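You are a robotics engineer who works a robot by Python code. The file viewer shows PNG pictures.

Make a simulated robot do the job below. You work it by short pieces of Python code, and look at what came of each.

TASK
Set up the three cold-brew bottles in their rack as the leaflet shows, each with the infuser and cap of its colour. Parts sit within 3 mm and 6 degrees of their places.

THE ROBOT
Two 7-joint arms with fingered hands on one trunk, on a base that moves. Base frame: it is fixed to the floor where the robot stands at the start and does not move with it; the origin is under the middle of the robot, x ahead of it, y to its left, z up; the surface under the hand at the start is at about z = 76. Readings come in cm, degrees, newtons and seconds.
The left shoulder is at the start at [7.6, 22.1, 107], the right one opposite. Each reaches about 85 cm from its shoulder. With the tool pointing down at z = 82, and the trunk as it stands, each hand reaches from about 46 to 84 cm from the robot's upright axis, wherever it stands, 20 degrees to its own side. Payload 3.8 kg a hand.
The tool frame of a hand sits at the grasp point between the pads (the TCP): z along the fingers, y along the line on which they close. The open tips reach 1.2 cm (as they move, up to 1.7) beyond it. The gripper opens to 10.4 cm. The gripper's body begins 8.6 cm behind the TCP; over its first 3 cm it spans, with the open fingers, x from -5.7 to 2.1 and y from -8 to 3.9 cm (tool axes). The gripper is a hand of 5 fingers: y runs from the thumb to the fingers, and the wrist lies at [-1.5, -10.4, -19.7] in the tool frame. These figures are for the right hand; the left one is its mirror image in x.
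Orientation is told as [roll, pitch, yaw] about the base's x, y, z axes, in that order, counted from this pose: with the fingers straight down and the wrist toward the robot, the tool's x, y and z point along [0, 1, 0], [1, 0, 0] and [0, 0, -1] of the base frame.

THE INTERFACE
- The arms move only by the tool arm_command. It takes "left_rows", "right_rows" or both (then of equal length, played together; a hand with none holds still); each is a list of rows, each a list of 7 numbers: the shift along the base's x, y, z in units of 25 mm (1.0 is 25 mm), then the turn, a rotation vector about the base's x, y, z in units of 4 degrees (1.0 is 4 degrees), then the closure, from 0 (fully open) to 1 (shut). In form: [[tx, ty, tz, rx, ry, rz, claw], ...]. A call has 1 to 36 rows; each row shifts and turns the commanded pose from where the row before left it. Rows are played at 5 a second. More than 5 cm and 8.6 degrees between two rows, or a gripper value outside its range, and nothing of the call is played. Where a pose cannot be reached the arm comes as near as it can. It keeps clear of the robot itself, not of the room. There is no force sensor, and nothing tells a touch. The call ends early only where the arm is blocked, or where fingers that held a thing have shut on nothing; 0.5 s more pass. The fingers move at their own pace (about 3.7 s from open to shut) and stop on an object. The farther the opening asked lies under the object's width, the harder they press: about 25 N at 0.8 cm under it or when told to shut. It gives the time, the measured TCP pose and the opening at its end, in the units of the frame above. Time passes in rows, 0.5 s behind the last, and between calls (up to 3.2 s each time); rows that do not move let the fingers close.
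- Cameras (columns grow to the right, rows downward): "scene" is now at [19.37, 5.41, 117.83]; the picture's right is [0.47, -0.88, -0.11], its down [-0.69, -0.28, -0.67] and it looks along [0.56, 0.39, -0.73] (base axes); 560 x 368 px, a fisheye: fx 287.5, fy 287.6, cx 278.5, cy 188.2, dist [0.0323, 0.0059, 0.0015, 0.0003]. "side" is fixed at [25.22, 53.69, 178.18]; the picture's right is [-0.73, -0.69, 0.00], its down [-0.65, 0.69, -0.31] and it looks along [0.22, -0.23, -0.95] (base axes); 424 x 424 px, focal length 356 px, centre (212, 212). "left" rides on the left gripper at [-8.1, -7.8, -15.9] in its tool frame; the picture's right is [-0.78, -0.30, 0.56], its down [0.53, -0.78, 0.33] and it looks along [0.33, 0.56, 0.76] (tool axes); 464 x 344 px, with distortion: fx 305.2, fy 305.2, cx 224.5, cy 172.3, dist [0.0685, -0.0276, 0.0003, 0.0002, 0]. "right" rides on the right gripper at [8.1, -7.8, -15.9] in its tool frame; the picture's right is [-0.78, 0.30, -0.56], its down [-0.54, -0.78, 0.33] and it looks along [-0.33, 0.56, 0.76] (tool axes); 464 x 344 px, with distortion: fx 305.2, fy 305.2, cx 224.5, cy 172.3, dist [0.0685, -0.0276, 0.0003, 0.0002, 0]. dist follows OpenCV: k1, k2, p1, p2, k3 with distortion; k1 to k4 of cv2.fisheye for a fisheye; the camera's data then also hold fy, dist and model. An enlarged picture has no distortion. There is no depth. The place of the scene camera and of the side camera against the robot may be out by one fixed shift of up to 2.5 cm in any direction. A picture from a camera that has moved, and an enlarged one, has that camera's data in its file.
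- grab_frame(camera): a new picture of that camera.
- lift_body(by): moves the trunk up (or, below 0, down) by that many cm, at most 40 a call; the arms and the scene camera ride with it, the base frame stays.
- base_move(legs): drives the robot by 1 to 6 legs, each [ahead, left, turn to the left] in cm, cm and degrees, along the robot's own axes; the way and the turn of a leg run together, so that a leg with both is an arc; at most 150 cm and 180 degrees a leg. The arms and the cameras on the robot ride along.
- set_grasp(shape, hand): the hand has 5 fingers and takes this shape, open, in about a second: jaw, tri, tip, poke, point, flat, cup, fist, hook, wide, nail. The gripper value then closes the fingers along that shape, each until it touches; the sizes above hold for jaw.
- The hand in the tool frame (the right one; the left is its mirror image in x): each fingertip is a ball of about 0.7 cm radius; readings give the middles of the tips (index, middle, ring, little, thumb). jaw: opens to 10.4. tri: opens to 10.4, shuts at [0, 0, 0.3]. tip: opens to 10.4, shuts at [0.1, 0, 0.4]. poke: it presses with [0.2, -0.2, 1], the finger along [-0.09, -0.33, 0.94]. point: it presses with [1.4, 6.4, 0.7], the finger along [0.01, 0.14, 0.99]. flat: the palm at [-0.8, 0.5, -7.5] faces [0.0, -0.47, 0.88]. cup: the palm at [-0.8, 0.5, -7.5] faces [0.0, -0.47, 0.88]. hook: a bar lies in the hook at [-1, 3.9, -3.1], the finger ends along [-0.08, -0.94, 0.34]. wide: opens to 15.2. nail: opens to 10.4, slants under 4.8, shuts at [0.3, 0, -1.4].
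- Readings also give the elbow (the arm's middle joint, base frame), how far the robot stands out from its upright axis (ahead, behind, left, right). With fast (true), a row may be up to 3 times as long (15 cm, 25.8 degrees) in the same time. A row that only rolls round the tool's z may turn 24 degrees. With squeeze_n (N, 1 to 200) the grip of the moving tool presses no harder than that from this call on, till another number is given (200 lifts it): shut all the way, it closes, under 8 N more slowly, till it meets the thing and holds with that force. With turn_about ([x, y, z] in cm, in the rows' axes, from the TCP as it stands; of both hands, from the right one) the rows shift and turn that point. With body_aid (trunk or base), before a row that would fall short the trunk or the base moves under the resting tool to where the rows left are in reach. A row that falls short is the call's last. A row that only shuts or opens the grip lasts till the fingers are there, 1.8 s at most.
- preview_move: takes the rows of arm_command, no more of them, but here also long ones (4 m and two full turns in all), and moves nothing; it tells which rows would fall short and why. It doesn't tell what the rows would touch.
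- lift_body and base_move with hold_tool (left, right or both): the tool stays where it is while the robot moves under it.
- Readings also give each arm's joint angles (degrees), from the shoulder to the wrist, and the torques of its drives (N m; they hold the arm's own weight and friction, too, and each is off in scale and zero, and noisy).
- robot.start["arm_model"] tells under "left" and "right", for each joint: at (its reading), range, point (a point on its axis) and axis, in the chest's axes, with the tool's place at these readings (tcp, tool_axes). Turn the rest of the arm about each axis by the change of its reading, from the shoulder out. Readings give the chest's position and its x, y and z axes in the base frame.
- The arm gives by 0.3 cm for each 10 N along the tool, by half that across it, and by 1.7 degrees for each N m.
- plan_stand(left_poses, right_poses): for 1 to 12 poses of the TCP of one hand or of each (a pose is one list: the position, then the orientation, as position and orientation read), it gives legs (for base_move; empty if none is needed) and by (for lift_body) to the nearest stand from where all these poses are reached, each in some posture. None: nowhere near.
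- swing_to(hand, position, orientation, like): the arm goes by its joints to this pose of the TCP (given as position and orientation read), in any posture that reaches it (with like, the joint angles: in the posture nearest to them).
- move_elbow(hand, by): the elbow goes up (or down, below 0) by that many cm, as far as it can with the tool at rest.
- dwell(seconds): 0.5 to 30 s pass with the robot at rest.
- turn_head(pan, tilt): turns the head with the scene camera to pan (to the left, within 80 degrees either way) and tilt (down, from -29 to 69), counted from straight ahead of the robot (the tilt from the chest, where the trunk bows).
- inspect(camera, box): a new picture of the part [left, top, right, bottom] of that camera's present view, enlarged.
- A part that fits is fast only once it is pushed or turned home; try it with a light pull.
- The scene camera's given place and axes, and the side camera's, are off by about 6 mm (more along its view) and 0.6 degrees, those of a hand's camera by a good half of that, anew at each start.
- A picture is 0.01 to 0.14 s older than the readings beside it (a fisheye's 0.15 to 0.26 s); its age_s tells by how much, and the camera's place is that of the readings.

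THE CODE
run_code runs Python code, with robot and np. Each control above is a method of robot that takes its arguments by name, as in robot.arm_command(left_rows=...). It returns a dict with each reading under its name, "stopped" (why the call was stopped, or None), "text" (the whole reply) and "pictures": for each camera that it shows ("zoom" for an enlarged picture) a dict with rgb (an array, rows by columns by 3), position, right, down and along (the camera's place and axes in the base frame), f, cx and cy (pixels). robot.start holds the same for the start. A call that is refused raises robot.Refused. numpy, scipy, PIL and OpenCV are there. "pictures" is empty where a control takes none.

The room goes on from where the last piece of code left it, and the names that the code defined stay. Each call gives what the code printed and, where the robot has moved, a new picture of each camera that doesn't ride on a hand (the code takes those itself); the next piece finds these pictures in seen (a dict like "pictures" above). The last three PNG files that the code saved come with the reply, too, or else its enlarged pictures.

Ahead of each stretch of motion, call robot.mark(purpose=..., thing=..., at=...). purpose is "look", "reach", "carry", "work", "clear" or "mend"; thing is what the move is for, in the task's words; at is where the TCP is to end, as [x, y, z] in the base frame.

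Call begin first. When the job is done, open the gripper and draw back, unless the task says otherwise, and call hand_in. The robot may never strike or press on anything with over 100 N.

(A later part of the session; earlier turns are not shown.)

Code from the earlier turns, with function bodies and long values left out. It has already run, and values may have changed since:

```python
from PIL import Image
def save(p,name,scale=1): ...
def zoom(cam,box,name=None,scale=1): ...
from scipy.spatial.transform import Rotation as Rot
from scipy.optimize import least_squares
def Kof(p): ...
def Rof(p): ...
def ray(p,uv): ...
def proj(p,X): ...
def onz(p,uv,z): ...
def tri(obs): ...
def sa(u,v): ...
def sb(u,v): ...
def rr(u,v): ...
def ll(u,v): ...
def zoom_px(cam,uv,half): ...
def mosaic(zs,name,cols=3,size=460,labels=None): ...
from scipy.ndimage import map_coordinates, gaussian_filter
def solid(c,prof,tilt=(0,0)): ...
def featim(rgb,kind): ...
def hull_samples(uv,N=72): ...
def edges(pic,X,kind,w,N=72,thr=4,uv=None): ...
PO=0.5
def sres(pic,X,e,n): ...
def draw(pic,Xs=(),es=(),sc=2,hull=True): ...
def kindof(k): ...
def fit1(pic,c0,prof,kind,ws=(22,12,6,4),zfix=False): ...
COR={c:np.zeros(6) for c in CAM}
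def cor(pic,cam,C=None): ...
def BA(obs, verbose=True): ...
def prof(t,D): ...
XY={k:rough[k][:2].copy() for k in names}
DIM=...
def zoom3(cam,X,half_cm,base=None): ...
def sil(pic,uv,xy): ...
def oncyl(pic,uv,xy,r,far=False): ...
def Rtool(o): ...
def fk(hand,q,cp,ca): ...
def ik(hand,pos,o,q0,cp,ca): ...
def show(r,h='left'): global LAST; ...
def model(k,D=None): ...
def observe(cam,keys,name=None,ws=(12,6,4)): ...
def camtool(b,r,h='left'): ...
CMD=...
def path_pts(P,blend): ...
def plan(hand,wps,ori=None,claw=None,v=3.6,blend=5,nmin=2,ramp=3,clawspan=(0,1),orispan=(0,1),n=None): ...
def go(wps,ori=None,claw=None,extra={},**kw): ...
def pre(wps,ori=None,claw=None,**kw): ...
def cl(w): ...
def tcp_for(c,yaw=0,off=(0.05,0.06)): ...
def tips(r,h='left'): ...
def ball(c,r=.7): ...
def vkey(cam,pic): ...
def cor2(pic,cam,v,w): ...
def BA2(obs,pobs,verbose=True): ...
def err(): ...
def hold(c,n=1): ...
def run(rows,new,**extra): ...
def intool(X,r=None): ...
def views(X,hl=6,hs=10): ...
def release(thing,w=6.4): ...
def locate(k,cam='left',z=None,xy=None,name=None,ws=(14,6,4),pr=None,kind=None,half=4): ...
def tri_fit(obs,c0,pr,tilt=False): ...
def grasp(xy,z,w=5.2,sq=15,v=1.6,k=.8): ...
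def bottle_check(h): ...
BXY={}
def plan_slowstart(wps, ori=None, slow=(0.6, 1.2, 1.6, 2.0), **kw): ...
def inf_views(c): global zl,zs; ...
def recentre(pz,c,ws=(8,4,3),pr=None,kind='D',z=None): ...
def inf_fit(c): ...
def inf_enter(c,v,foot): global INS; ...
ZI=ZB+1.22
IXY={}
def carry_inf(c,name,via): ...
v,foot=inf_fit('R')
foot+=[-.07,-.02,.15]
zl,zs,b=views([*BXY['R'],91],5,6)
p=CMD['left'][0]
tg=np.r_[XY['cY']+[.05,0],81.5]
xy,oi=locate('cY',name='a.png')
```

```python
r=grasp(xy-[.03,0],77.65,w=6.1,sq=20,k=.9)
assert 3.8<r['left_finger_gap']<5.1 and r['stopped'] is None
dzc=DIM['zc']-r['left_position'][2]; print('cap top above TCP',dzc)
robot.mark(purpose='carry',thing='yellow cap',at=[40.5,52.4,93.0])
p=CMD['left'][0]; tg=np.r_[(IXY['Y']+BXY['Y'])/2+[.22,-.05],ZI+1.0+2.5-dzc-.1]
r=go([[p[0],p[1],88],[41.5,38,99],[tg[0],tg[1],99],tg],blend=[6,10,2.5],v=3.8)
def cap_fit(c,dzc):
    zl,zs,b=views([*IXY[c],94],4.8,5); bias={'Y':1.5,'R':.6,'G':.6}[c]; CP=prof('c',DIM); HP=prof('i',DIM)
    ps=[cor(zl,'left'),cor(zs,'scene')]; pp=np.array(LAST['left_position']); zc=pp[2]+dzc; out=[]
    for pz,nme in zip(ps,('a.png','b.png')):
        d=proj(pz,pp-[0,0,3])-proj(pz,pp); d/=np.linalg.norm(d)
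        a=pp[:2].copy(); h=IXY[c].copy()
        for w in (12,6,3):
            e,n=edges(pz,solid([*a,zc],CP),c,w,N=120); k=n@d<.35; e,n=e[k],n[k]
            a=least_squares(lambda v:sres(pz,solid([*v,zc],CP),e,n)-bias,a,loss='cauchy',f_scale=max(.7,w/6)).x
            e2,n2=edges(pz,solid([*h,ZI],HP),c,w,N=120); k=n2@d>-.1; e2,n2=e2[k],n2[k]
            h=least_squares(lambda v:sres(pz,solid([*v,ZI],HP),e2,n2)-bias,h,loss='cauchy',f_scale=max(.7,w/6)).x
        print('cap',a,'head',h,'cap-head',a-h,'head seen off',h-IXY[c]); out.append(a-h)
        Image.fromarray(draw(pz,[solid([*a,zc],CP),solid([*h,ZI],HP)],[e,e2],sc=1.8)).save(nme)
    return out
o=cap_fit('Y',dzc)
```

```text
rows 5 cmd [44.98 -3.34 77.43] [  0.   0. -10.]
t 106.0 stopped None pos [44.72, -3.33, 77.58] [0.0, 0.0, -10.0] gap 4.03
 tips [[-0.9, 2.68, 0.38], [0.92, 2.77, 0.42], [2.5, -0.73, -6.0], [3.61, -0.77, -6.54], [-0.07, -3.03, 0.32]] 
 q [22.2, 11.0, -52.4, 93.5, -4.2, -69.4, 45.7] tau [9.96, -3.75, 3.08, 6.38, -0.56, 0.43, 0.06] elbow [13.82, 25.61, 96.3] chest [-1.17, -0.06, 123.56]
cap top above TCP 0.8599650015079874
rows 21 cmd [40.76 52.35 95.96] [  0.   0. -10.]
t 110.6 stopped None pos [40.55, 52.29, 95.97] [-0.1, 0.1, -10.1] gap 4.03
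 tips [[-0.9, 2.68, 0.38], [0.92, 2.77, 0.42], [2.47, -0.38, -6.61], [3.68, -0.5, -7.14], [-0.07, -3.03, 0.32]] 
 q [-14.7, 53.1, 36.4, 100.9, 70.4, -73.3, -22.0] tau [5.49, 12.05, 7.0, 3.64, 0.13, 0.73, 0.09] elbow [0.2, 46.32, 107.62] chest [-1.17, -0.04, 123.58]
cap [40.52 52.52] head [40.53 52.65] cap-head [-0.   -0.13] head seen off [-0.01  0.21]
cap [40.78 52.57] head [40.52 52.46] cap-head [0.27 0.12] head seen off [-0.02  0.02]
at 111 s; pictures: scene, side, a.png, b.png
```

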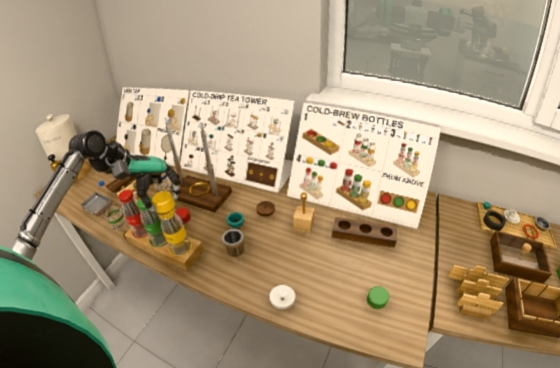

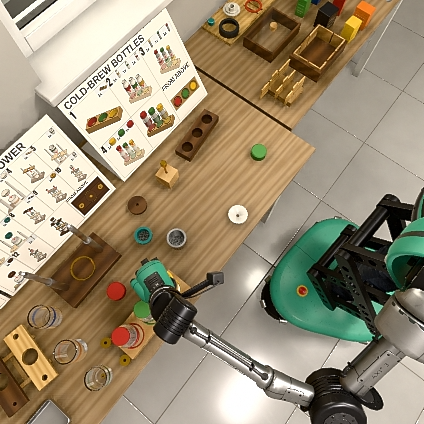

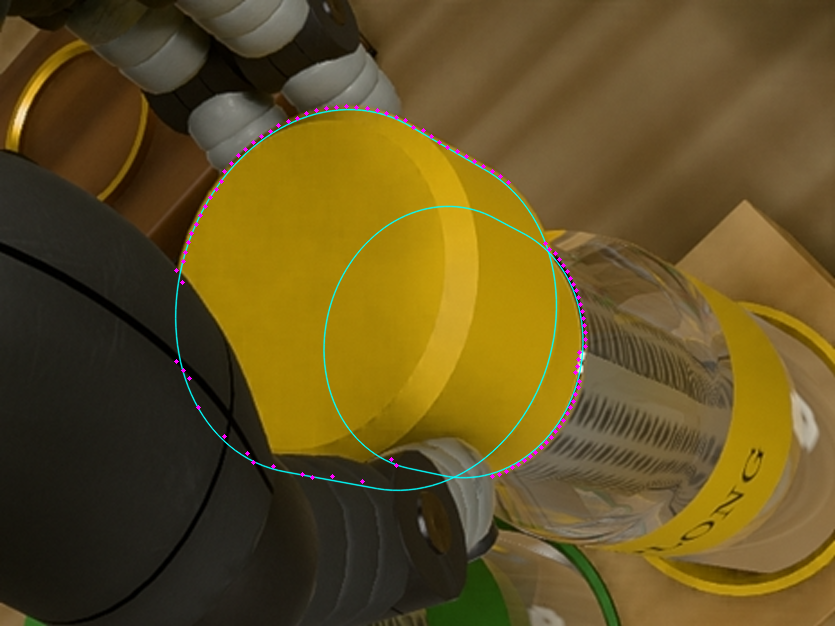

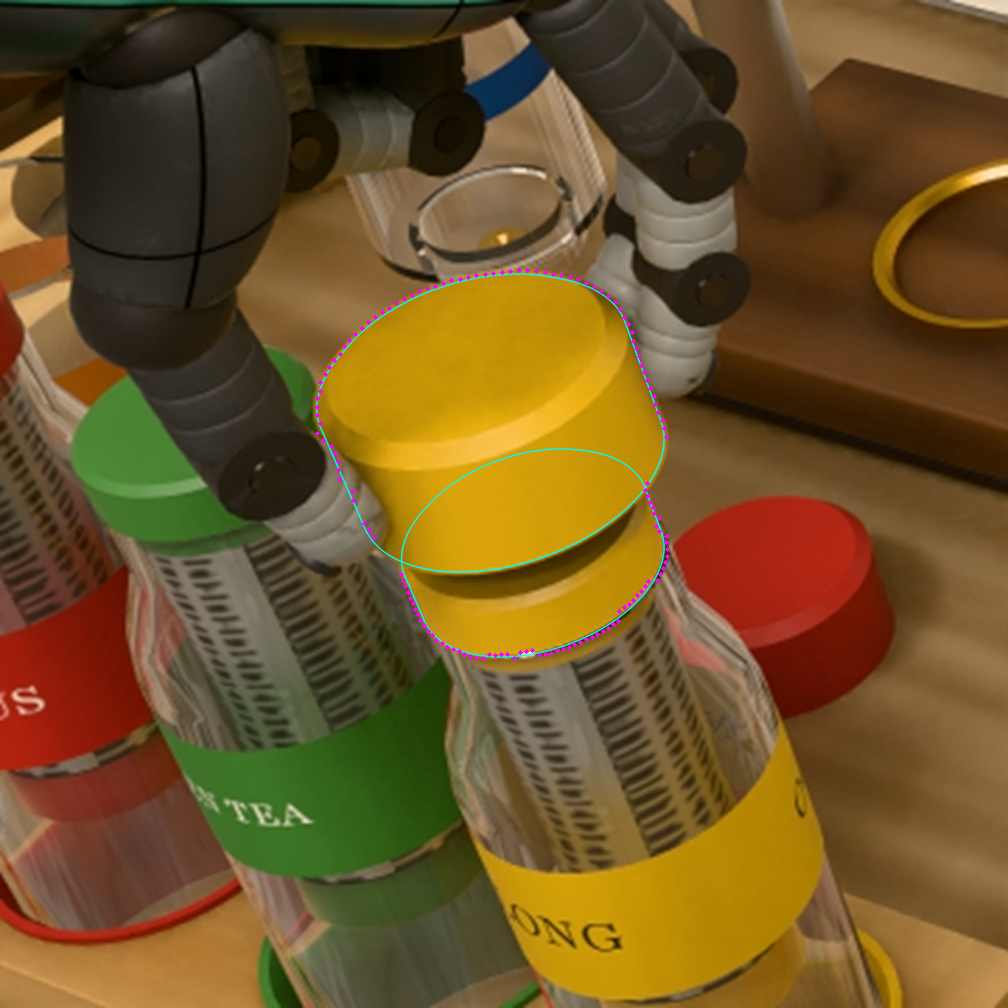

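```python
def edges_abs(pic,X,w,N=120,thr=1.0):
    im=np.stack([gaussian_filter(pic['rgb'][...,i].astype(float),1.0) for i in range(3)],-1)
    p,n=hull_samples(proj(pic,X),N); t=np.arange(-w,w+.01,.25); q=p[:,None]+n[:,None]*t[None,:,None]
    v=np.stack([map_coordinates(im[...,i],[q[...,1]-PO,q[...,0]-PO],order=1,mode='nearest') for i in range(3)],-1)
    g=np.linalg.norm(np.gradient(gaussian_filter(v,(0,2,0)),.25,axis=1),axis=2); j=g.argmax(1); e=q[np.arange(N),j]
    def samp(o): return np.stack([map_coordinates(im[...,i],[(e+n*o)[:,1]-PO,(e+n*o)[:,0]-PO],order=1,mode='nearest') for i in range(3)],-1)
    co,ci=samp(4),samp(-4); sat=lambda c:(c.max(1)-c.min(1))/(c.max(1)+1)
    ok=(g.max(1)>thr)&(j>1)&(j<len(t)-2)
    return e[ok],n[ok],sat(ci)[ok],sat(co)[ok]
def cap_fit2(c,dzc,init=None):
    zl,zs,b=views([*IXY[c],94],4.8,5); RC=DIM['rc']; CP=prof('c',DIM); HP=prof('i',DIM)
    ps=[cor(zl,'left'),cor(zs,'scene')]; pp=np.array(LAST['left_position'])
    v=np.r_[pp+[0,0,dzc],.01,.01,np.zeros(4)] if init is None else init.copy()
    def cam(i,v):
        q=dict(ps[i]); q['position']=ps[i]['position']+np.r_[v[5+2*i:7+2*i],0]; return q
    def M(v,t):
        if t=='head': return solid([*IXY[c],ZI],HP)
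        return solid(v[:3],{'sil':CP,'top':[(0,RC-.25)],'ch':[(-.25,RC)]}[t],v[3:5])
    for w in (9,6,4,3,2.5):
        ob=[]
        for i in range(2):
            pz=cam(i,v); d=proj(pz,pp-[0,0,3])-proj(pz,pp); d/=np.linalg.norm(d)
            for t in ('sil','top','ch','head'):
                if t in('top','ch') and (w>6 or (i==1 and w>3)): continue
                e,n,si,so=edges_abs(pz,M(v,t),w); k=si>.45
                if t=='sil':
                    if i==0: k&=(n[:,1]<-.3)|((n[:,0]>.5)&(so>.45))
                    else: k&=(so>.35)|(n[:,0]>0)
                elif t=='head': k&=(n@d>(.5 if i==0 else 0))
                else: k&=(n@d>.2)&(so>.5)
                ob.append((i,t,e[k],n[k]))
        def f(v):
            return np.concatenate([sres(cam(i,v),M(v,t),e,n) for i,t,e,n in ob if len(e)]+[v[5:7]/.1,v[7:9]/.05,v[3:5]/2,[(v[2]-pp[2]-dzc)/.05]])
        v=least_squares(f,v,loss='soft_l1',f_scale=max(.6,w/6)).x
    bot=v[:3]+Rot.from_rotvec(np.radians([v[3],v[4],0])).apply([0,0,-2.5])
    print('cap top',v[:3],'tilt',v[3:5],'cams',v[5:],'mouth off',bot[:2]-IXY[c],'above head',round(bot[2]-ZI,2),'in tool',intool(v[:3]-np.r_[v[5:7],0]))
    print([(i,t,len(e),np.round(np.median(sres(cam(i,v),M(v,t),e,n)),1)) for i,t,e,n in ob if len(e)])
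    for i,nme in enumerate(('a.png','b.png')):
        Image.fromarray(draw(cam(i,v),[M(v,t) for t in('sil','top','ch','head')],[o[2] for o in ob if o[0]==i],sc=1.8)).save(nme)
    return v,bot
v,bot=cap_fit2('Y',dzc,np.array([40.6,52.4,96.85,.01,.01,0,-.15,0,0]))
```

```text
cap top [40.52 52.11 97.24] tilt [-1.13  1.3 ] cams [ 0.18 -0.3   0.01 -0.03] mouth off [-0.07 -0.38] above head 1.32 in tool [ 0.08 -0.22 -1.27]
[(0, 'sil', 68, np.float64(-0.3)), (0, 'top', 50, np.float64(-1.1)), (0, 'ch', 47, np.float64(1.4)), (0, 'head', 37, np.float64(-0.6)), (1, 'sil', 102, np.float64(1.3)), (1, 'top', 57, np.float64(-1.3)), (1, 'ch', 53, np.float64(0.7)), (1, 'head', 67, np.float64(0.3))]
at 111 s; pictures: a.png, b.png
```

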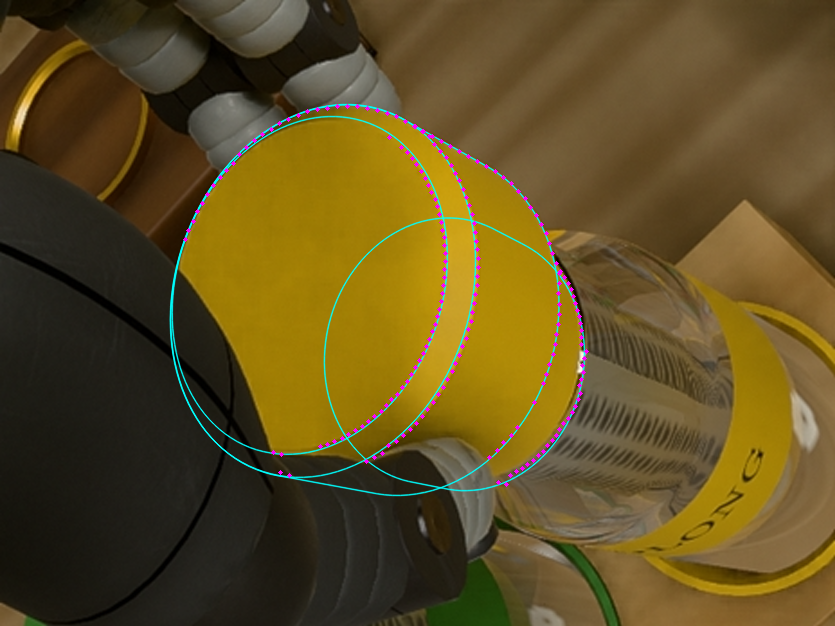

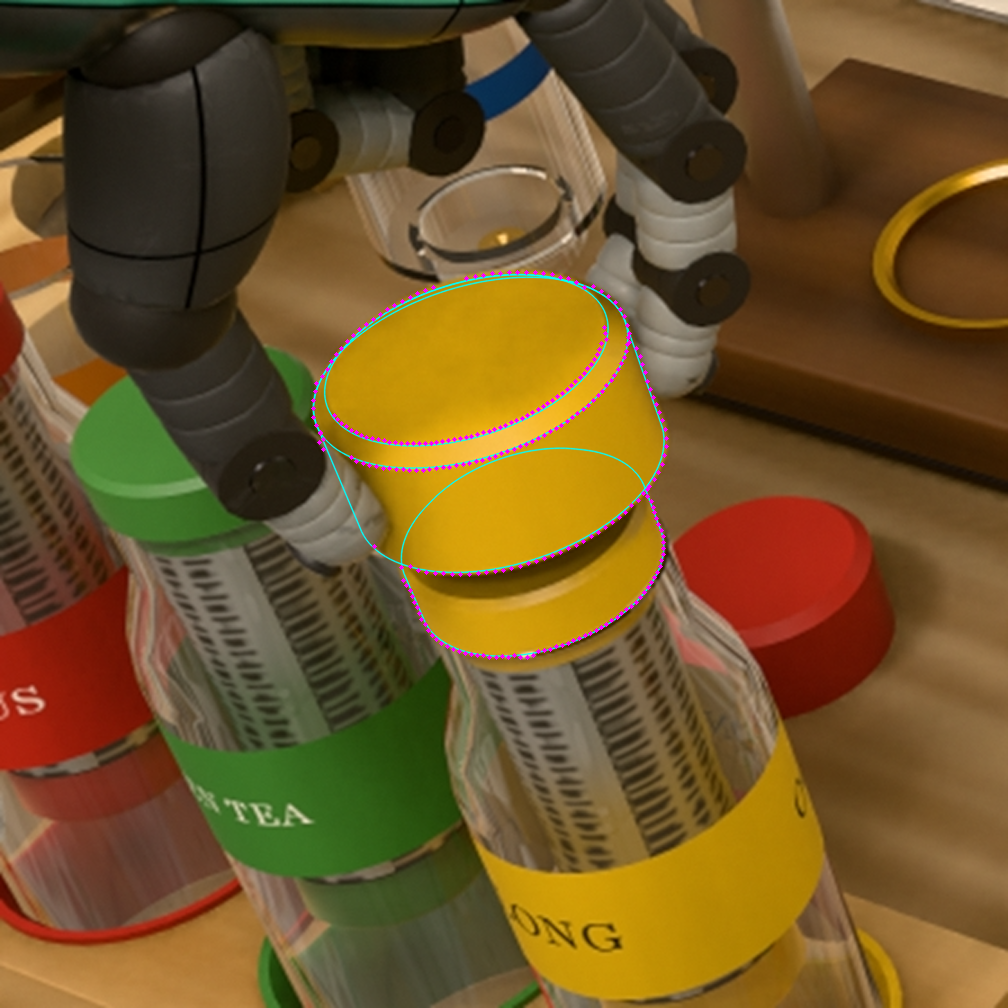

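```python
def hand_pose(refs,name=None):
    b=robot.grab_frame(camera='left')['pictures']['left']; p=cor(b,'left'); ob=[];im=[]
    for X,pr,kind in refs:
        uv=proj(p,X)
        if not(5<uv[0]<459 and 5<uv[1]<339): continue
        z=zoom3('left',np.array(X)-[0,0,.5],4.4,b); pz=cor(z,'left'); a=np.array(X[:2]); bias={'Y':1.5,'R':.6,'G':.6}.get(kind,0)
        for w in (12,6,3):
            e,n=edges(pz,solid([*a,X[2]],pr),kind,w)
            if len(e)<15: break
            a=least_squares(lambda v:sres(pz,solid([*v,X[2]],pr),e,n)-bias,a,loss='cauchy',f_scale=max(.7,w/6)).x
        if len(e)<20: continue
        print(kind,np.array(X),'seen off',a-X[:2],len(e)); ob.append((z,solid(X,pr),e,n,bias)); im.append(draw(pz,[solid([*a,X[2]],pr)],[e]))
    w=least_squares(lambda w:np.concatenate([(sres(cor2(z,'left',COR['left'],w),X,e,n)-bi)/1.5 for z,X,e,n,bi in ob]+[w/np.array([.12]*3+[.1]*3)]),np.zeros(6),loss='soft_l1').x
    print('view corr',w)
    if name: mosaic([b]+im,name,cols=3,size=400)
    return w
def REFS(c,capped=''):
    R=[(np.r_[XY['teal'],DIM['zt']],prof('t',DIM),'T'),(np.r_[XY['grey'],DIM['zg']],prof('g',DIM),'W')]
    if c!='R': R.append((np.r_[XY['cR'],DIM['zc']],prof('c',DIM),'R'))
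    for k in 'YGR':
        R.append((np.r_[XY['h'+k],DIM['zh']],prof('h',DIM),k))
        if k in capped: R.append((CAPS[k],prof('c',DIM),k))
        elif k!=c: R.append((np.r_[IXY[k],ZI],prof('i',DIM),k))
    return R
w=hand_pose(REFS('Y'),'a.png')
```

```text
T [57.82 46.7  78.12] seen off [-0.02  0.2 ] 72
W [49.28 40.95 81.44] seen off [-0.02  0.2 ] 72
Y [40.55 52.48 79.71] seen off [-0.05  0.19] 52
G [39.89 60.03 79.71] seen off [-0.06  0.2 ] 37
G [39.87 60.01 93.42] seen off [-0.03  0.3 ] 39
view corr [ 0.   -0.29 -0.1   0.02 -0.18  0.1 ]
at 111 s; pictures: a.png
```

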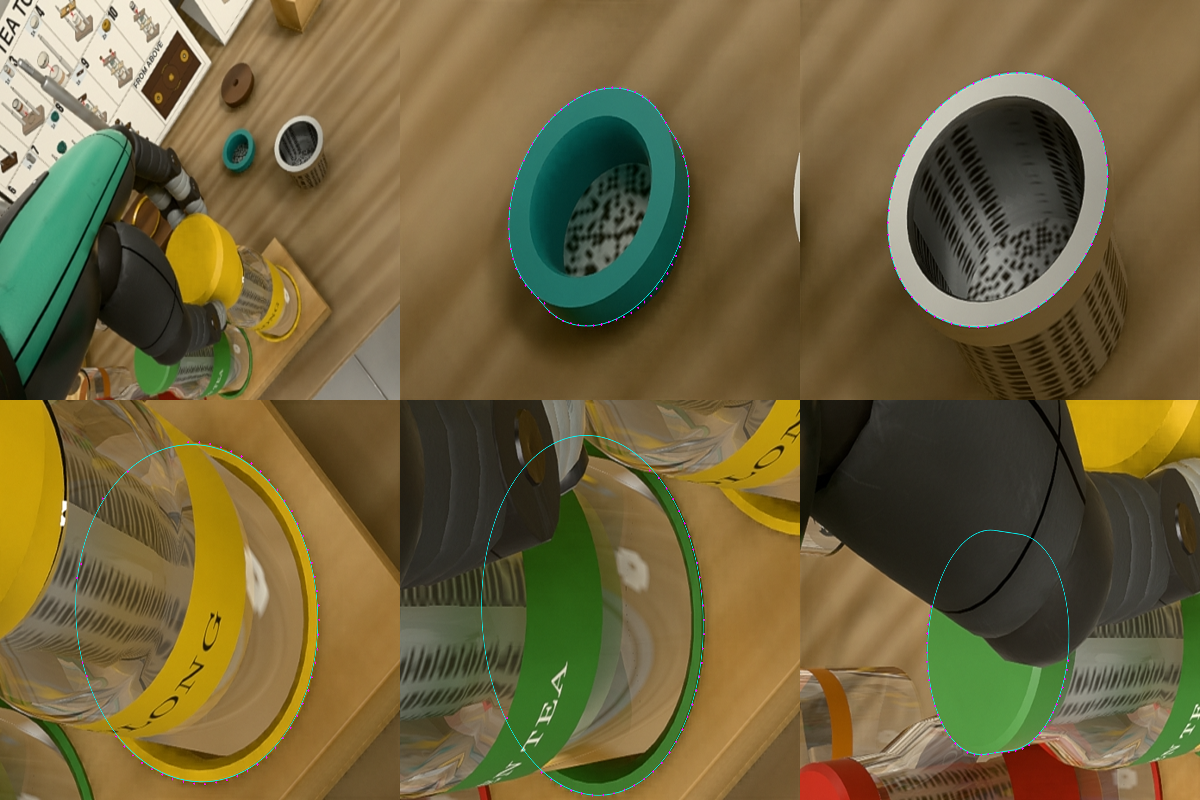

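```python
def cap_fit3(c,dzc,w,init=None,use=(0,1),zs_=.05):
    zl,zs,b=views([*IXY[c],94],4.8,5); RC=DIM['rc']; CH=.28; CP=[(0,RC-CH),(-CH,RC),(-2.5,RC)]; HP=prof('i',DIM)
    ps=[cor2(zl,'left',COR['left'],w),cor(zs,'scene')]; pp=np.array(LAST['left_position'])
    print('pic tcp',camtool(b,LAST)[0],zs['age_s'],zl['age_s'])
    v=np.r_[pp+[0,0,dzc],.01,.01,np.zeros(2)] if init is None else init.copy()
    def cam(i,v):
        if i==0: return ps[0]
        q=dict(ps[i]); q['position']=ps[i]['position']+np.r_[v[5:7],0]; return q
    def M(v,t):
        if t=='head': return solid([*IXY[c],ZI],HP)
        return solid(v[:3],{'sil':CP,'top':[(0,RC-CH)],'ch':[(-CH,RC)]}[t],v[3:5])
    for ww in (12,9,6,4,3,2.5):
        ob=[]
        for i in use:
            pz=cam(i,v); d=proj(pz,pp-[0,0,3])-proj(pz,pp); d/=np.linalg.norm(d)
            for t in ('sil','top','ch','head'):
                if t in('top','ch') and (ww>6 or (i==1 and ww>3)): continue
                e,n,si,so=edges_abs(pz,M(v,t),ww if t!='head' else min(ww,4)); k=si>.45
                if t=='sil':
                    if i==0: k&=(n[:,1]<-.3)|((n[:,0]>.5)&(so>.45))
                    else: k&=(so>.35)|(n[:,0]>0)
                elif t=='head': k&=(n@d>(.5 if i==0 else 0))
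                else: k&=(n@d>.2)&(so>.45)
                ob.append((i,t,e[k],n[k]))
        def f(v):
            return np.concatenate([sres(cam(i,v),M(v,t),e,n) for i,t,e,n in ob if len(e)]+[v[5:7]/.05,v[3:5]/2,[(v[2]-pp[2]-dzc)/zs_]*10])
        v=least_squares(f,v,loss='soft_l1',f_scale=max(.6,ww/6)).x
    bot=v[:3]+Rot.from_rotvec(np.radians([v[3],v[4],0])).apply([0,0,-2.5])
    print('cap top',v[:3],'tilt',v[3:5],'cam',v[5:],'mouth off',bot[:2]-IXY[c],'above head',round(bot[2]-ZI,2))
    print([(i,t,len(e),float(np.round(np.median(sres(cam(i,v),M(v,t),e,n)),1)),float(sres(cam(i,v),M(v,t),e,n).std().round(1))) for i,t,e,n in ob if len(e)])
    for i,nme in enumerate(('a.png','b.png')):
        Image.fromarray(draw(cam(i,v),[M(v,t) for t in('sil','top','ch','head')],[o[2] for o in ob if o[0]==i],sc=1.8)).save(nme)
    return v,bot
cap_fit3('Y',dzc,w,np.array([40.55,52.28,96.85,.01,.01,0,0]),use=(0,),zs_=5)
cap_fit3('Y',dzc,w,np.array([40.55,52.28,96.85,.01,.01,0,0]),use=(0,),zs_=.005)
cap_fit3('Y',dzc,w,np.array([40.8,52.55,96.85,.01,.01,0,0]),use=(1,),zs_=.005)
v,bot=cap_fit3('Y',dzc,w,np.array([40.5,52.2,97.1,.01,.01,0,0]),zs_=5)
```

```text
pic tcp [ -8.09  -7.83 -15.97] 0.172 0.052
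cap top [40.37 52.17 97.16] tilt [-1.1   0.62] cam [0. 0.] mouth off [-0.19 -0.32] above head 1.24
[(0, 'sil', 71, -0.0, 0.5), (0, 'top', 55, -0.5, 0.6), (0, 'ch', 46, 0.5, 0.5), (0, 'head', 37, 0.5, 0.6)]
pic tcp [ -8.09  -7.83 -15.97] 0.172 0.052
cap top [40.54 52.26 96.83] tilt [-2.11 -0.21] cam [0. 0.] mouth off [ 0.02 -0.27] above head 0.91
[(0, 'sil', 71, 0.6, 1.0), (0, 'top', 55, -0.6, 1.0), (0, 'ch', 46, 0.6, 0.6), (0, 'head', 37, 0.5, 0.6)]
pic tcp [ -8.09  -7.83 -15.97] 0.172 0.052
cap top [40.72 52.56 96.83] tilt [ 1.08 -4.54] cam [ 0.03 -0.03] mouth off [0.39 0.17] above head 0.92
[(1, 'sil', 99, 0.7, 0.9), (1, 'top', 23, 0.2, 1.2), (1, 'ch', 27, 0.1, 1.3), (1, 'head', 67, 0.2, 0.6)]
pic tcp [ -8.09  -7.83 -15.97] 0.172 0.052
cap top [40.34 52.14 97.25] tilt [-0.94  1.  ] cam [-0.14 -0.03] mouth off [-0.24 -0.34] above head 1.33
[(0, 'sil', 71, -0.4, 0.6), (0, 'top', 55, 0.0, 0.6), (0, 'ch', 48, 0.8, 0.7), (0, 'head', 37, 0.5, 0.6), (1, 'sil', 104, 1.1, 0.9), (1, 'top', 56, -0.9, 0.4), (1, 'ch', 54, 0.0, 0.6), (1, 'head', 67, 0.9, 1.8)]
at 111 s; pictures: a.png, b.png
```

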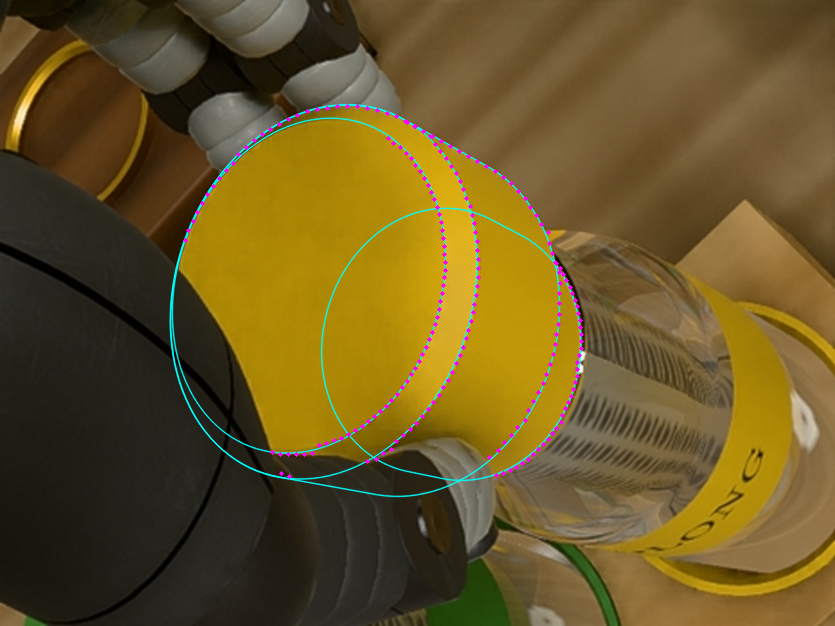

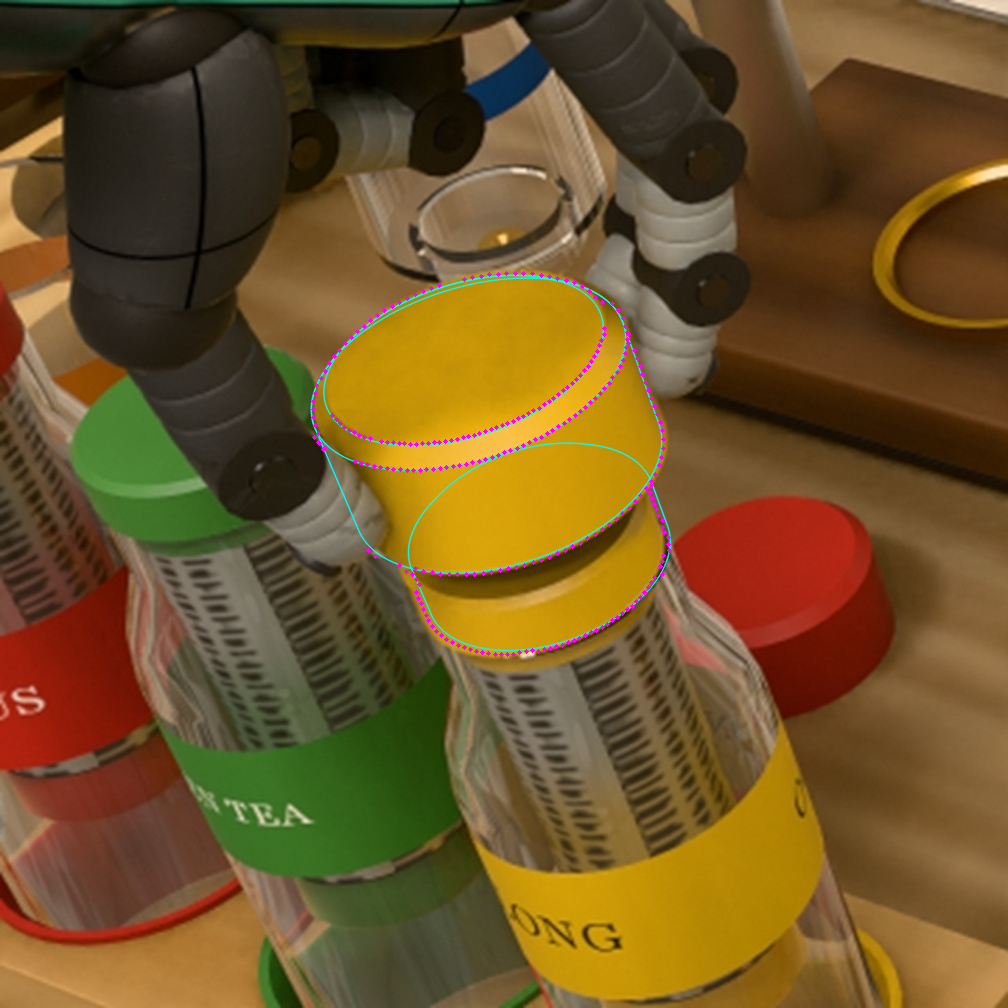

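```python
r=robot.dwell(seconds=0.6); show(r)
w=hand_pose(REFS('Y'))
cap_fit3('Y',dzc,w,np.array([40.55,52.28,96.85,.01,.01,0,0]),use=(0,),zs_=5)
v,bot=cap_fit3('Y',dzc,w,np.array([40.5,52.25,97.0,.01,.01,0,0]),zs_=5)
```

```text
t 111.2 stopped None pos [40.56, 52.3, 95.95] [0.0, 0.0, -10.0] gap 4.03
 tips [[-0.9, 2.68, 0.38], [0.92, 2.77, 0.42], [2.47, -0.38, -6.61], [3.68, -0.5, -7.14], [-0.07, -3.03, 0.32]] 
 q [-14.7, 53.1, 36.4, 100.9, 70.3, -73.2, -22.0] tau [5.65, 12.07, 6.97, 3.52, 0.24, 0.63, 0.1] elbow [0.2, 46.32, 107.62] chest [-1.18, -0.04, 123.59]
T [57.82 46.7  78.12] seen off [-0.04  0.2 ] 72
W [49.28 40.95 81.44] seen off [-0.03  0.2 ] 72
Y [40.55 52.48 79.71] seen off [-0.05  0.19] 52
G [39.89 60.03 79.71] seen off [-0.06  0.18] 38
G [39.87 60.01 93.42] seen off [-0.03  0.29] 39
view corr [-0.01 -0.3  -0.09  0.03 -0.22  0.12]
pic tcp [ -8.07  -7.82 -15.99] 0.169 0.049
cap top [40.38 52.17 97.16] tilt [-1.    0.64] cam [0. 0.] mouth off [-0.19 -0.31] above head 1.24
[(0, 'sil', 71, 0.0, 0.5), (0, 'top', 54, -0.5, 0.6), (0, 'ch', 46, 0.5, 0.5), (0, 'head', 37, 0.5, 0.6)]
pic tcp [ -8.07  -7.82 -15.99] 0.169 0.049
cap top [40.51 52.23 96.94] tilt [-0.94 -0.14] cam [ 0.03 -0.  ] mouth off [-0.02 -0.26] above head 1.02
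[(0, 'sil', 71, 0.5, 0.6), (0, 'top', 55, -1.0, 0.9), (0, 'ch', 47, 0.3, 0.4), (0, 'head', 37, 0.5, 0.6), (1, 'sil', 106, 0.8, 0.7), (1, 'top', 57, -0.5, 0.3), (1, 'ch', 53, 0.5, 0.2), (1, 'head', 67, -0.2, 0.8)]
at 111 s; pictures: scene, side, a.png, b.png
```

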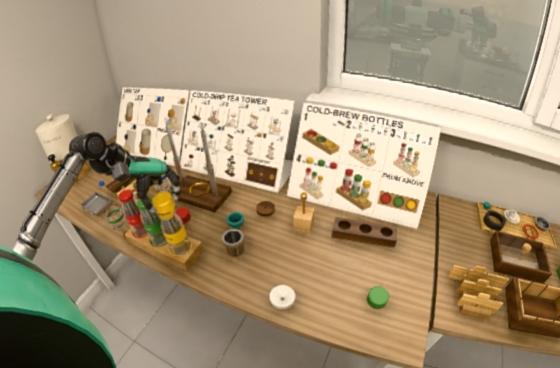

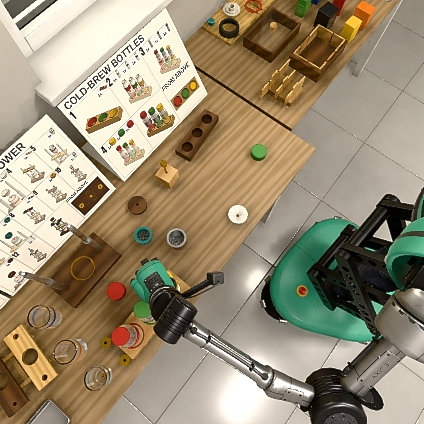

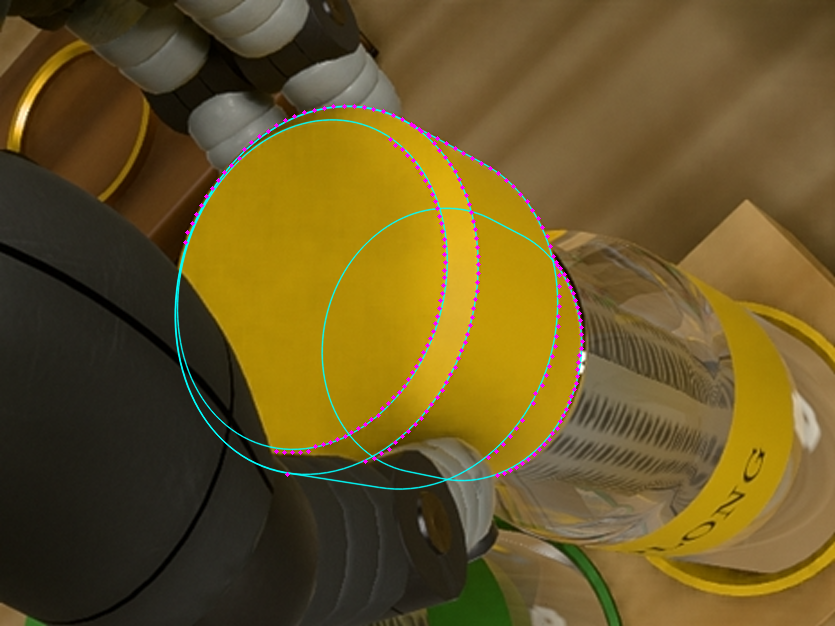

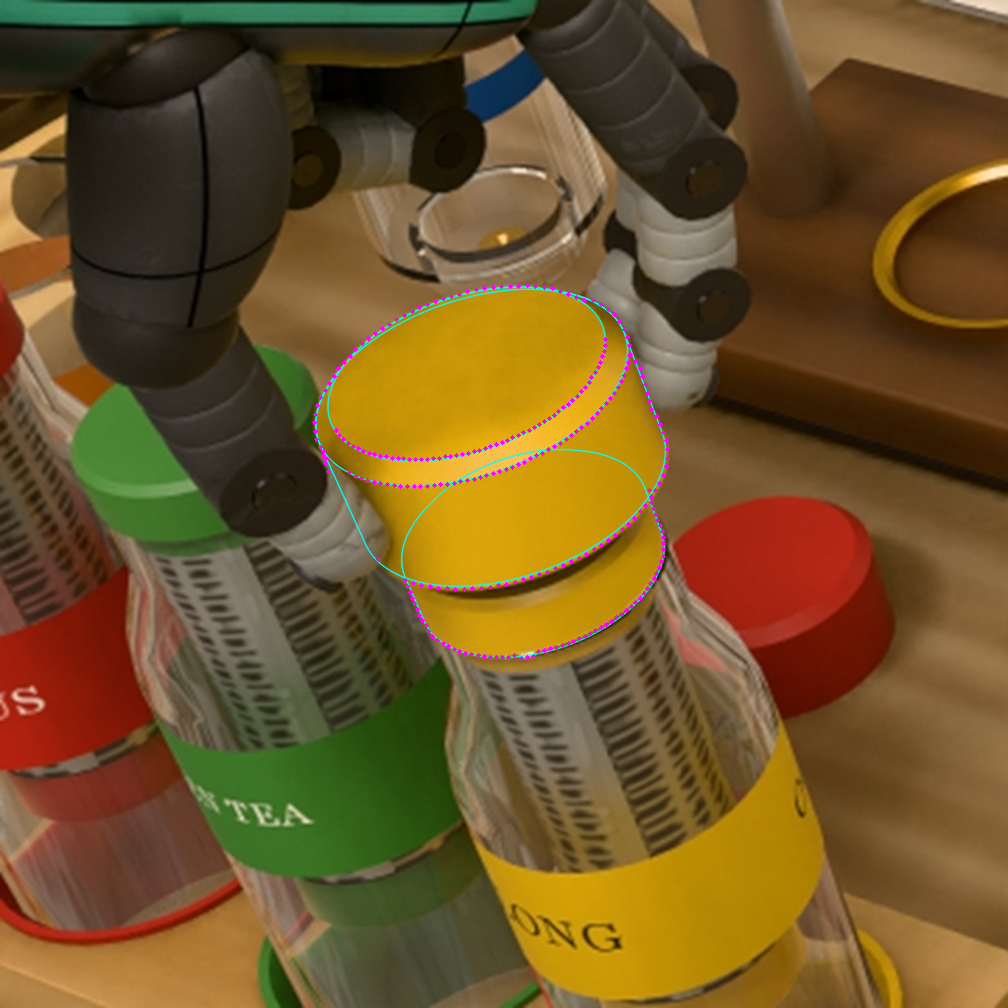

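```python
def cap_enter(c,v,bot,depth=1.7):
    global CZ
    p=CMD['left'][0]; d=(IXY[c]+BXY[c])/2-bot[:2]; h=bot[2]-ZI; CZ=p[2]-h
    return go([np.r_[p[:2]+d,p[2]-h*.45],np.r_[p[:2]+d,p[2]-h-depth]],v=.5,ramp=1,blend=.15)
r=cap_enter('Y',v,bot,depth=.7)
zl,zs,b=views([*BXY['Y'],93],5,5); save(zl,'a.png',1.5); save(zs,'b.png',1.3)
```

```text
rows 5 cmd [40.79 52.57 94.24] [  0.   0. -10.]
t 112.5 stopped None pos [40.64, 52.52, 94.19] [0.0, 0.0, -10.1] gap 4.03
 tips [[-0.9, 2.68, 0.38], [0.92, 2.77, 0.42], [2.47, -0.38, -6.61], [3.68, -0.5, -7.14], [-0.07, -3.03, 0.32]] 
 q [-14.7, 52.1, 34.9, 99.4, 69.8, -71.4, -23.5] tau [5.1, 12.08, 6.71, 3.63, 0.12, 0.76, 0.05] elbow [-0.21, 46.02, 107.1] chest [-1.19, -0.05, 123.59]
at 113 s; pictures: scene, side, a.png, b.png
```

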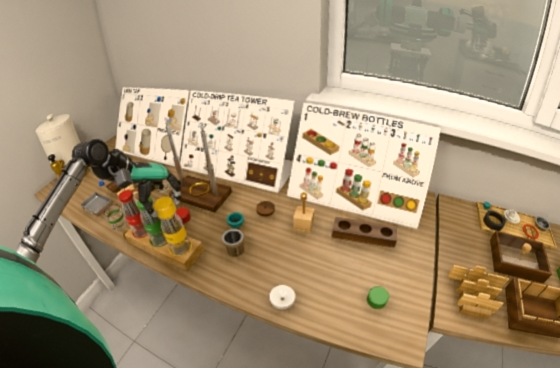

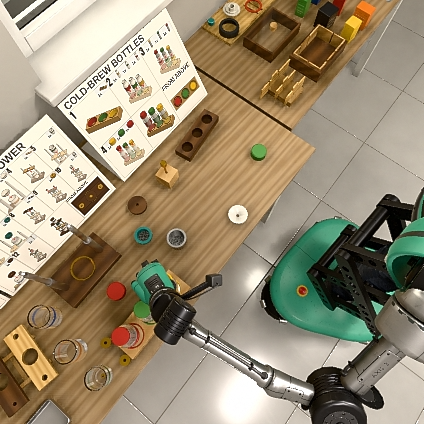

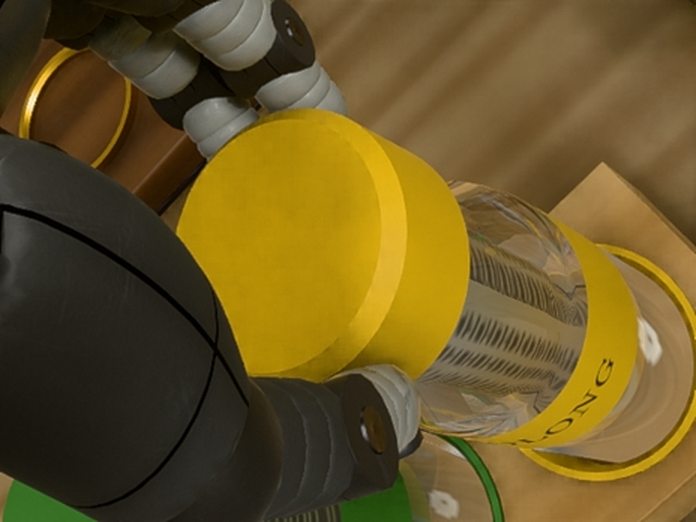

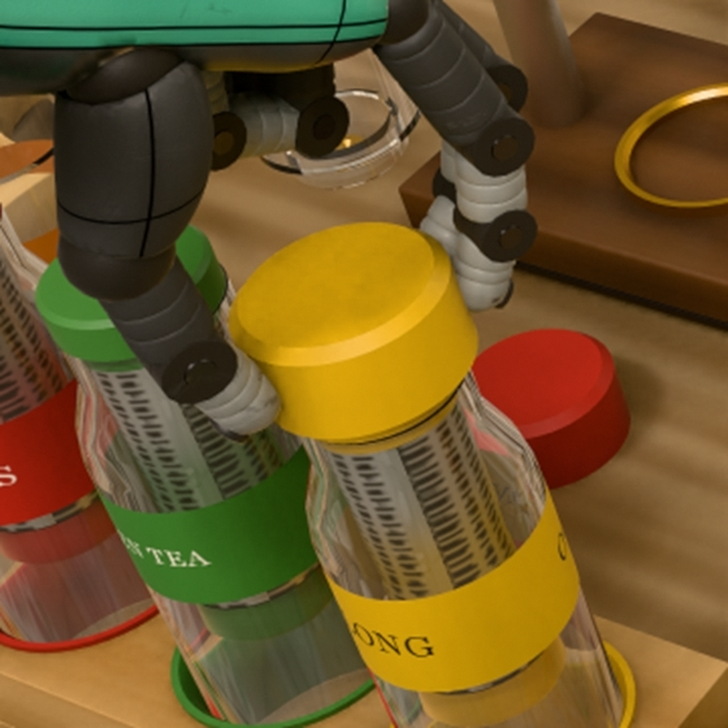

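```python
def force(r,r0):
    q=np.array(r['left_joint angles']); cp=np.array(r['chest position']); ca=r['chest axes']; p0=fk('left',q,cp,ca)[0]
    J=np.array([(fk('left',q+np.eye(7)[i]*.1,cp,ca)[0]-p0)/100/np.radians(.1) for i in range(7)])
    return np.linalg.lstsq(J,np.array(r['left_joint torques'])-r0['left_joint torques'],rcond=None)[0]
rfree=LAST
p=CMD['left'][0]
robot.mark(purpose='work',thing='yellow cap',at=[40.6,52.5,92.7])
r=go([[p[0]-.03,p[1],CZ-2.6]],v=.5,ramp=1); print('force',force(r,rfree))
zl,zs,b=views([*BXY['Y'],92],5,5); save(zl,'a.png',1.5); save(zs,'b.png',1.3)
```

```text
rows 5 cmd [40.76 52.57 92.34] [  0.   0. -10.]
t 114.0 stopped None pos [40.58, 52.57, 92.78] [0.1, -0.2, -10.0] gap 4.07
 tips [[-0.9, 2.68, 0.38], [0.92, 2.77, 0.42], [2.47, -0.38, -6.61], [3.68, -0.5, -7.14], [-0.07, -3.03, 0.32]] 
 q [-14.7, 51.1, 33.7, 98.5, 69.1, -69.5, -24.6] tau [2.69, 9.87, 4.67, 2.24, -0.35, 0.15, -0.08] elbow [-0.61, 46.18, 106.23] chest [-1.29, -0.11, 123.62]
force [-0.28 -0.05 -6.24]
at 114 s; pictures: scene, side, a.png, b.png
```

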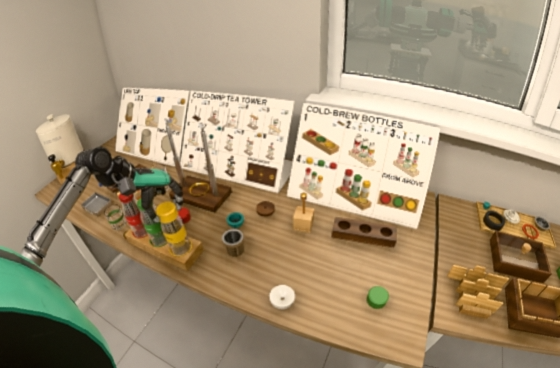

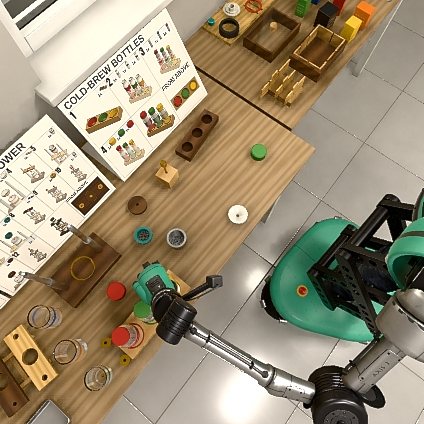

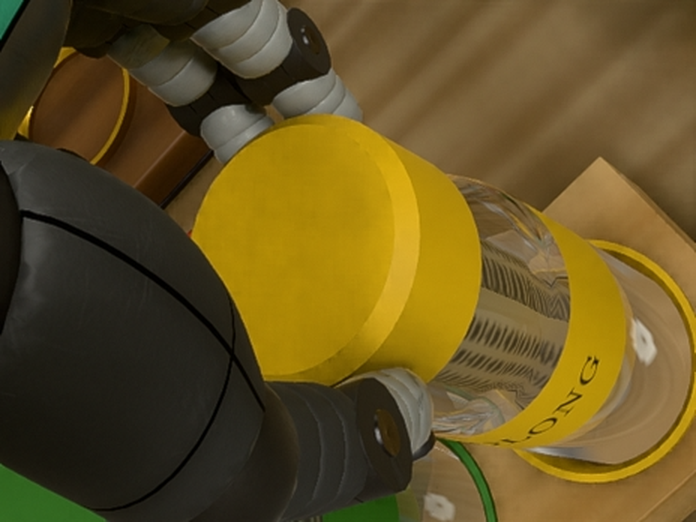

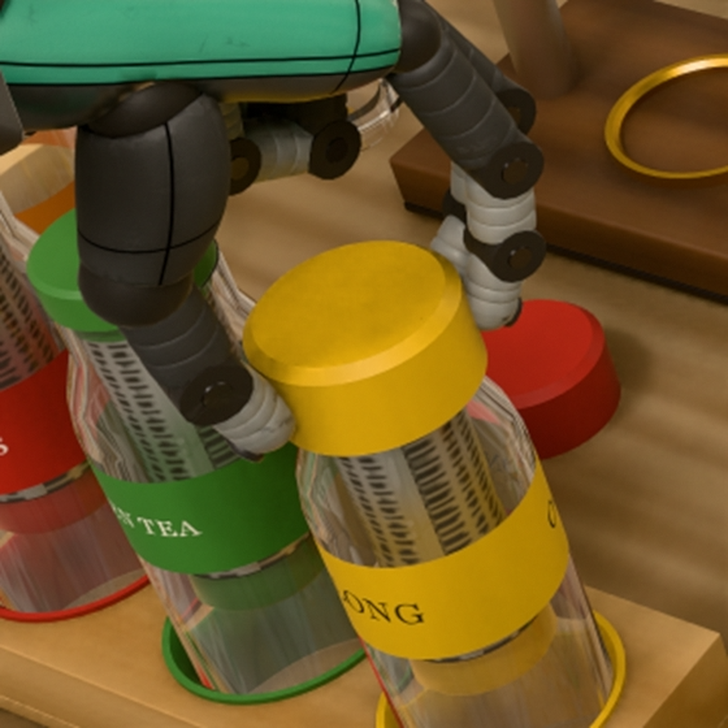

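```python
zs_before=zoom3('scene',[*BXY['Y'],88],9)
p=CMD['left'][0]
r=go([[p[0],p[1],CZ-3.15]],v=.3,ramp=0); print('force',force(r,rfree))
zs_press=zoom3('scene',[*BXY['Y'],88],9)
def heights(z,c):
    pz=cor(z,'scene'); xy=(IXY[c]+BXY[c])/2; bias={'Y':1.2,'R':.5,'G':.5}[c]; out=[]
    for z0,pr,sel in ((93.8,prof('c',DIM),None),(84.3,[(0,2.78)],.5)):
        s=np.array([z0,0.]); lat=np.cross(np.r_[xy-pz['position'][:2],0],[0,0,1]); lat/=np.linalg.norm(lat)
        Mx=lambda s:solid(np.r_[xy,s[0]]+lat*s[1],pr)
        d=proj(pz,[*xy,80])-proj(pz,[*xy,90]); d/=np.linalg.norm(d)
        for w in (18,8,4,3):
            e,n=edges(pz,Mx(s),c,w,N=120)
            if sel: k=n@d>sel; e,n=e[k],n[k]
            s=least_squares(lambda s:sres(pz,Mx(s),e,n)-bias,s,loss='cauchy',f_scale=max(.7,w/6)).x
        out.append(s)
    print('cap top z, lateral',out[0],' label low edge z, lateral',out[1]); return out
heights(zs_before,'Y'); heights(zs_press,'Y')
Image.fromarray(np.hstack([zs_before['rgb'],zs_press['rgb']])).save('a.png')
```

```text
rows 2 cmd [40.76 52.57 91.79] [  0.   0. -10.]
t 114.5 stopped None pos [40.64, 52.52, 92.83] [0.4, -0.4, -10.1] gap 4.06
 tips [[-0.9, 2.68, 0.38], [0.92, 2.77, 0.42], [2.47, -0.38, -6.61], [3.68, -0.5, -7.14], [-0.07, -3.03, 0.32]] 
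 q [-14.7, 51.0, 33.5, 98.3, 69.0, -69.1, -24.9] tau [1.0, 7.72, 1.96, -0.13, -0.81, -0.3, -0.16] elbow [-0.44, 46.18, 106.34] chest [-1.49, -0.08, 123.63]
force [  3.84   1.24 -15.3 ]
cap top z, lateral [93.79  0.03]  label low edge z, lateral [84.41  0.03]
cap top z, lateral [93.84 -0.01]  label low edge z, lateral [84.46 -0.01]
at 115 s; pictures: scene, side, a.png
```

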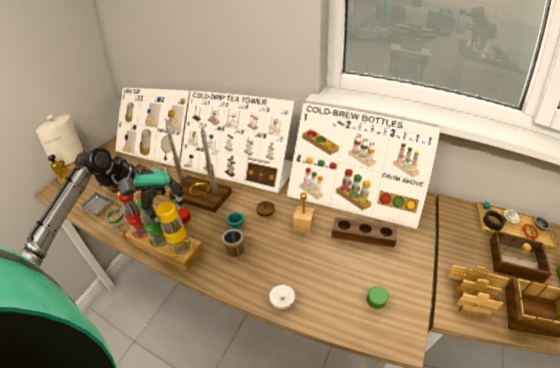

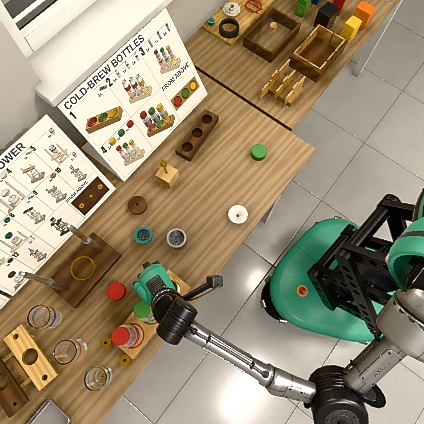

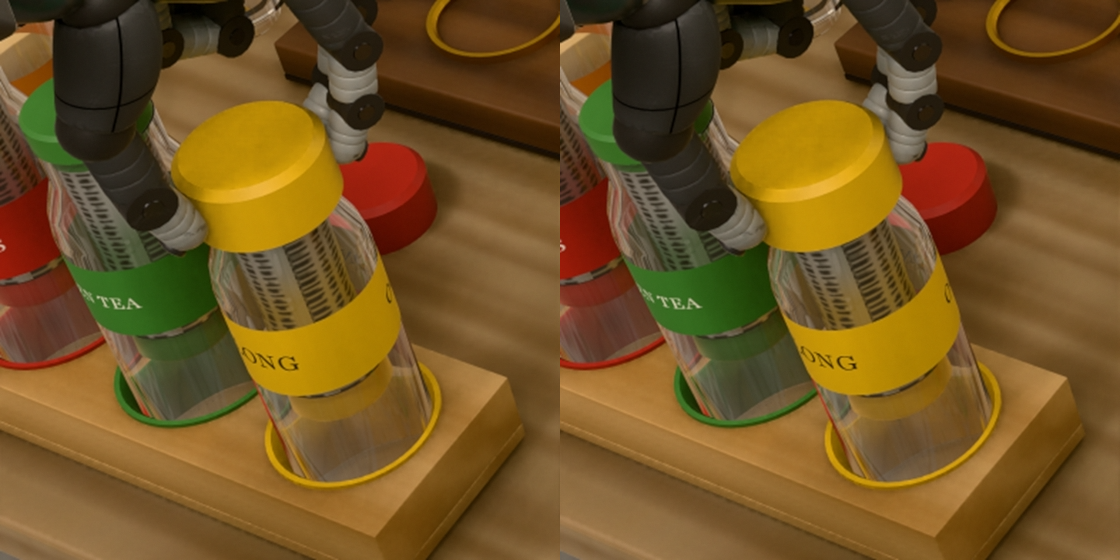

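```python
p=CMD['left'][0]
rows,new=plan('left',[[p[0],p[1],CZ-1.65]],v=.5,ramp=0)
r=run(rows+hold(1),new); print('force',force(r,rfree))
zs_pull=zoom3('scene',[*BXY['Y'],88],9); heights(zs_pull,'Y')
Image.fromarray(np.hstack([zs_press['rgb'],zs_pull['rgb']])).save('a.png')
```

```text
rows 5 cmd [40.76 52.57 93.29] [  0.   0. -10.]
t 115.7 stopped None pos [40.68, 52.6, 93.16] [0.1, 0.2, -10.0] gap 4.03
 tips [[-0.9, 2.68, 0.38], [0.92, 2.77, 0.42], [2.47, -0.38, -6.61], [3.68, -0.5, -7.14], [0.05, -3.03, 0.32]] 
 q [-14.7, 51.4, 34.2, 98.8, 69.3, -70.4, -24.3] tau [6.52, 13.34, 7.48, 3.9, 0.37, 0.85, 0.11] elbow [-0.1, 46.1, 106.45] chest [-1.2, -0.04, 123.58]
force [0.69 0.43 2.59]
cap top z, lateral [94.26 -0.07]  label low edge z, lateral [84.83 -0.06]
at 116 s; pictures: scene, side, a.png
```

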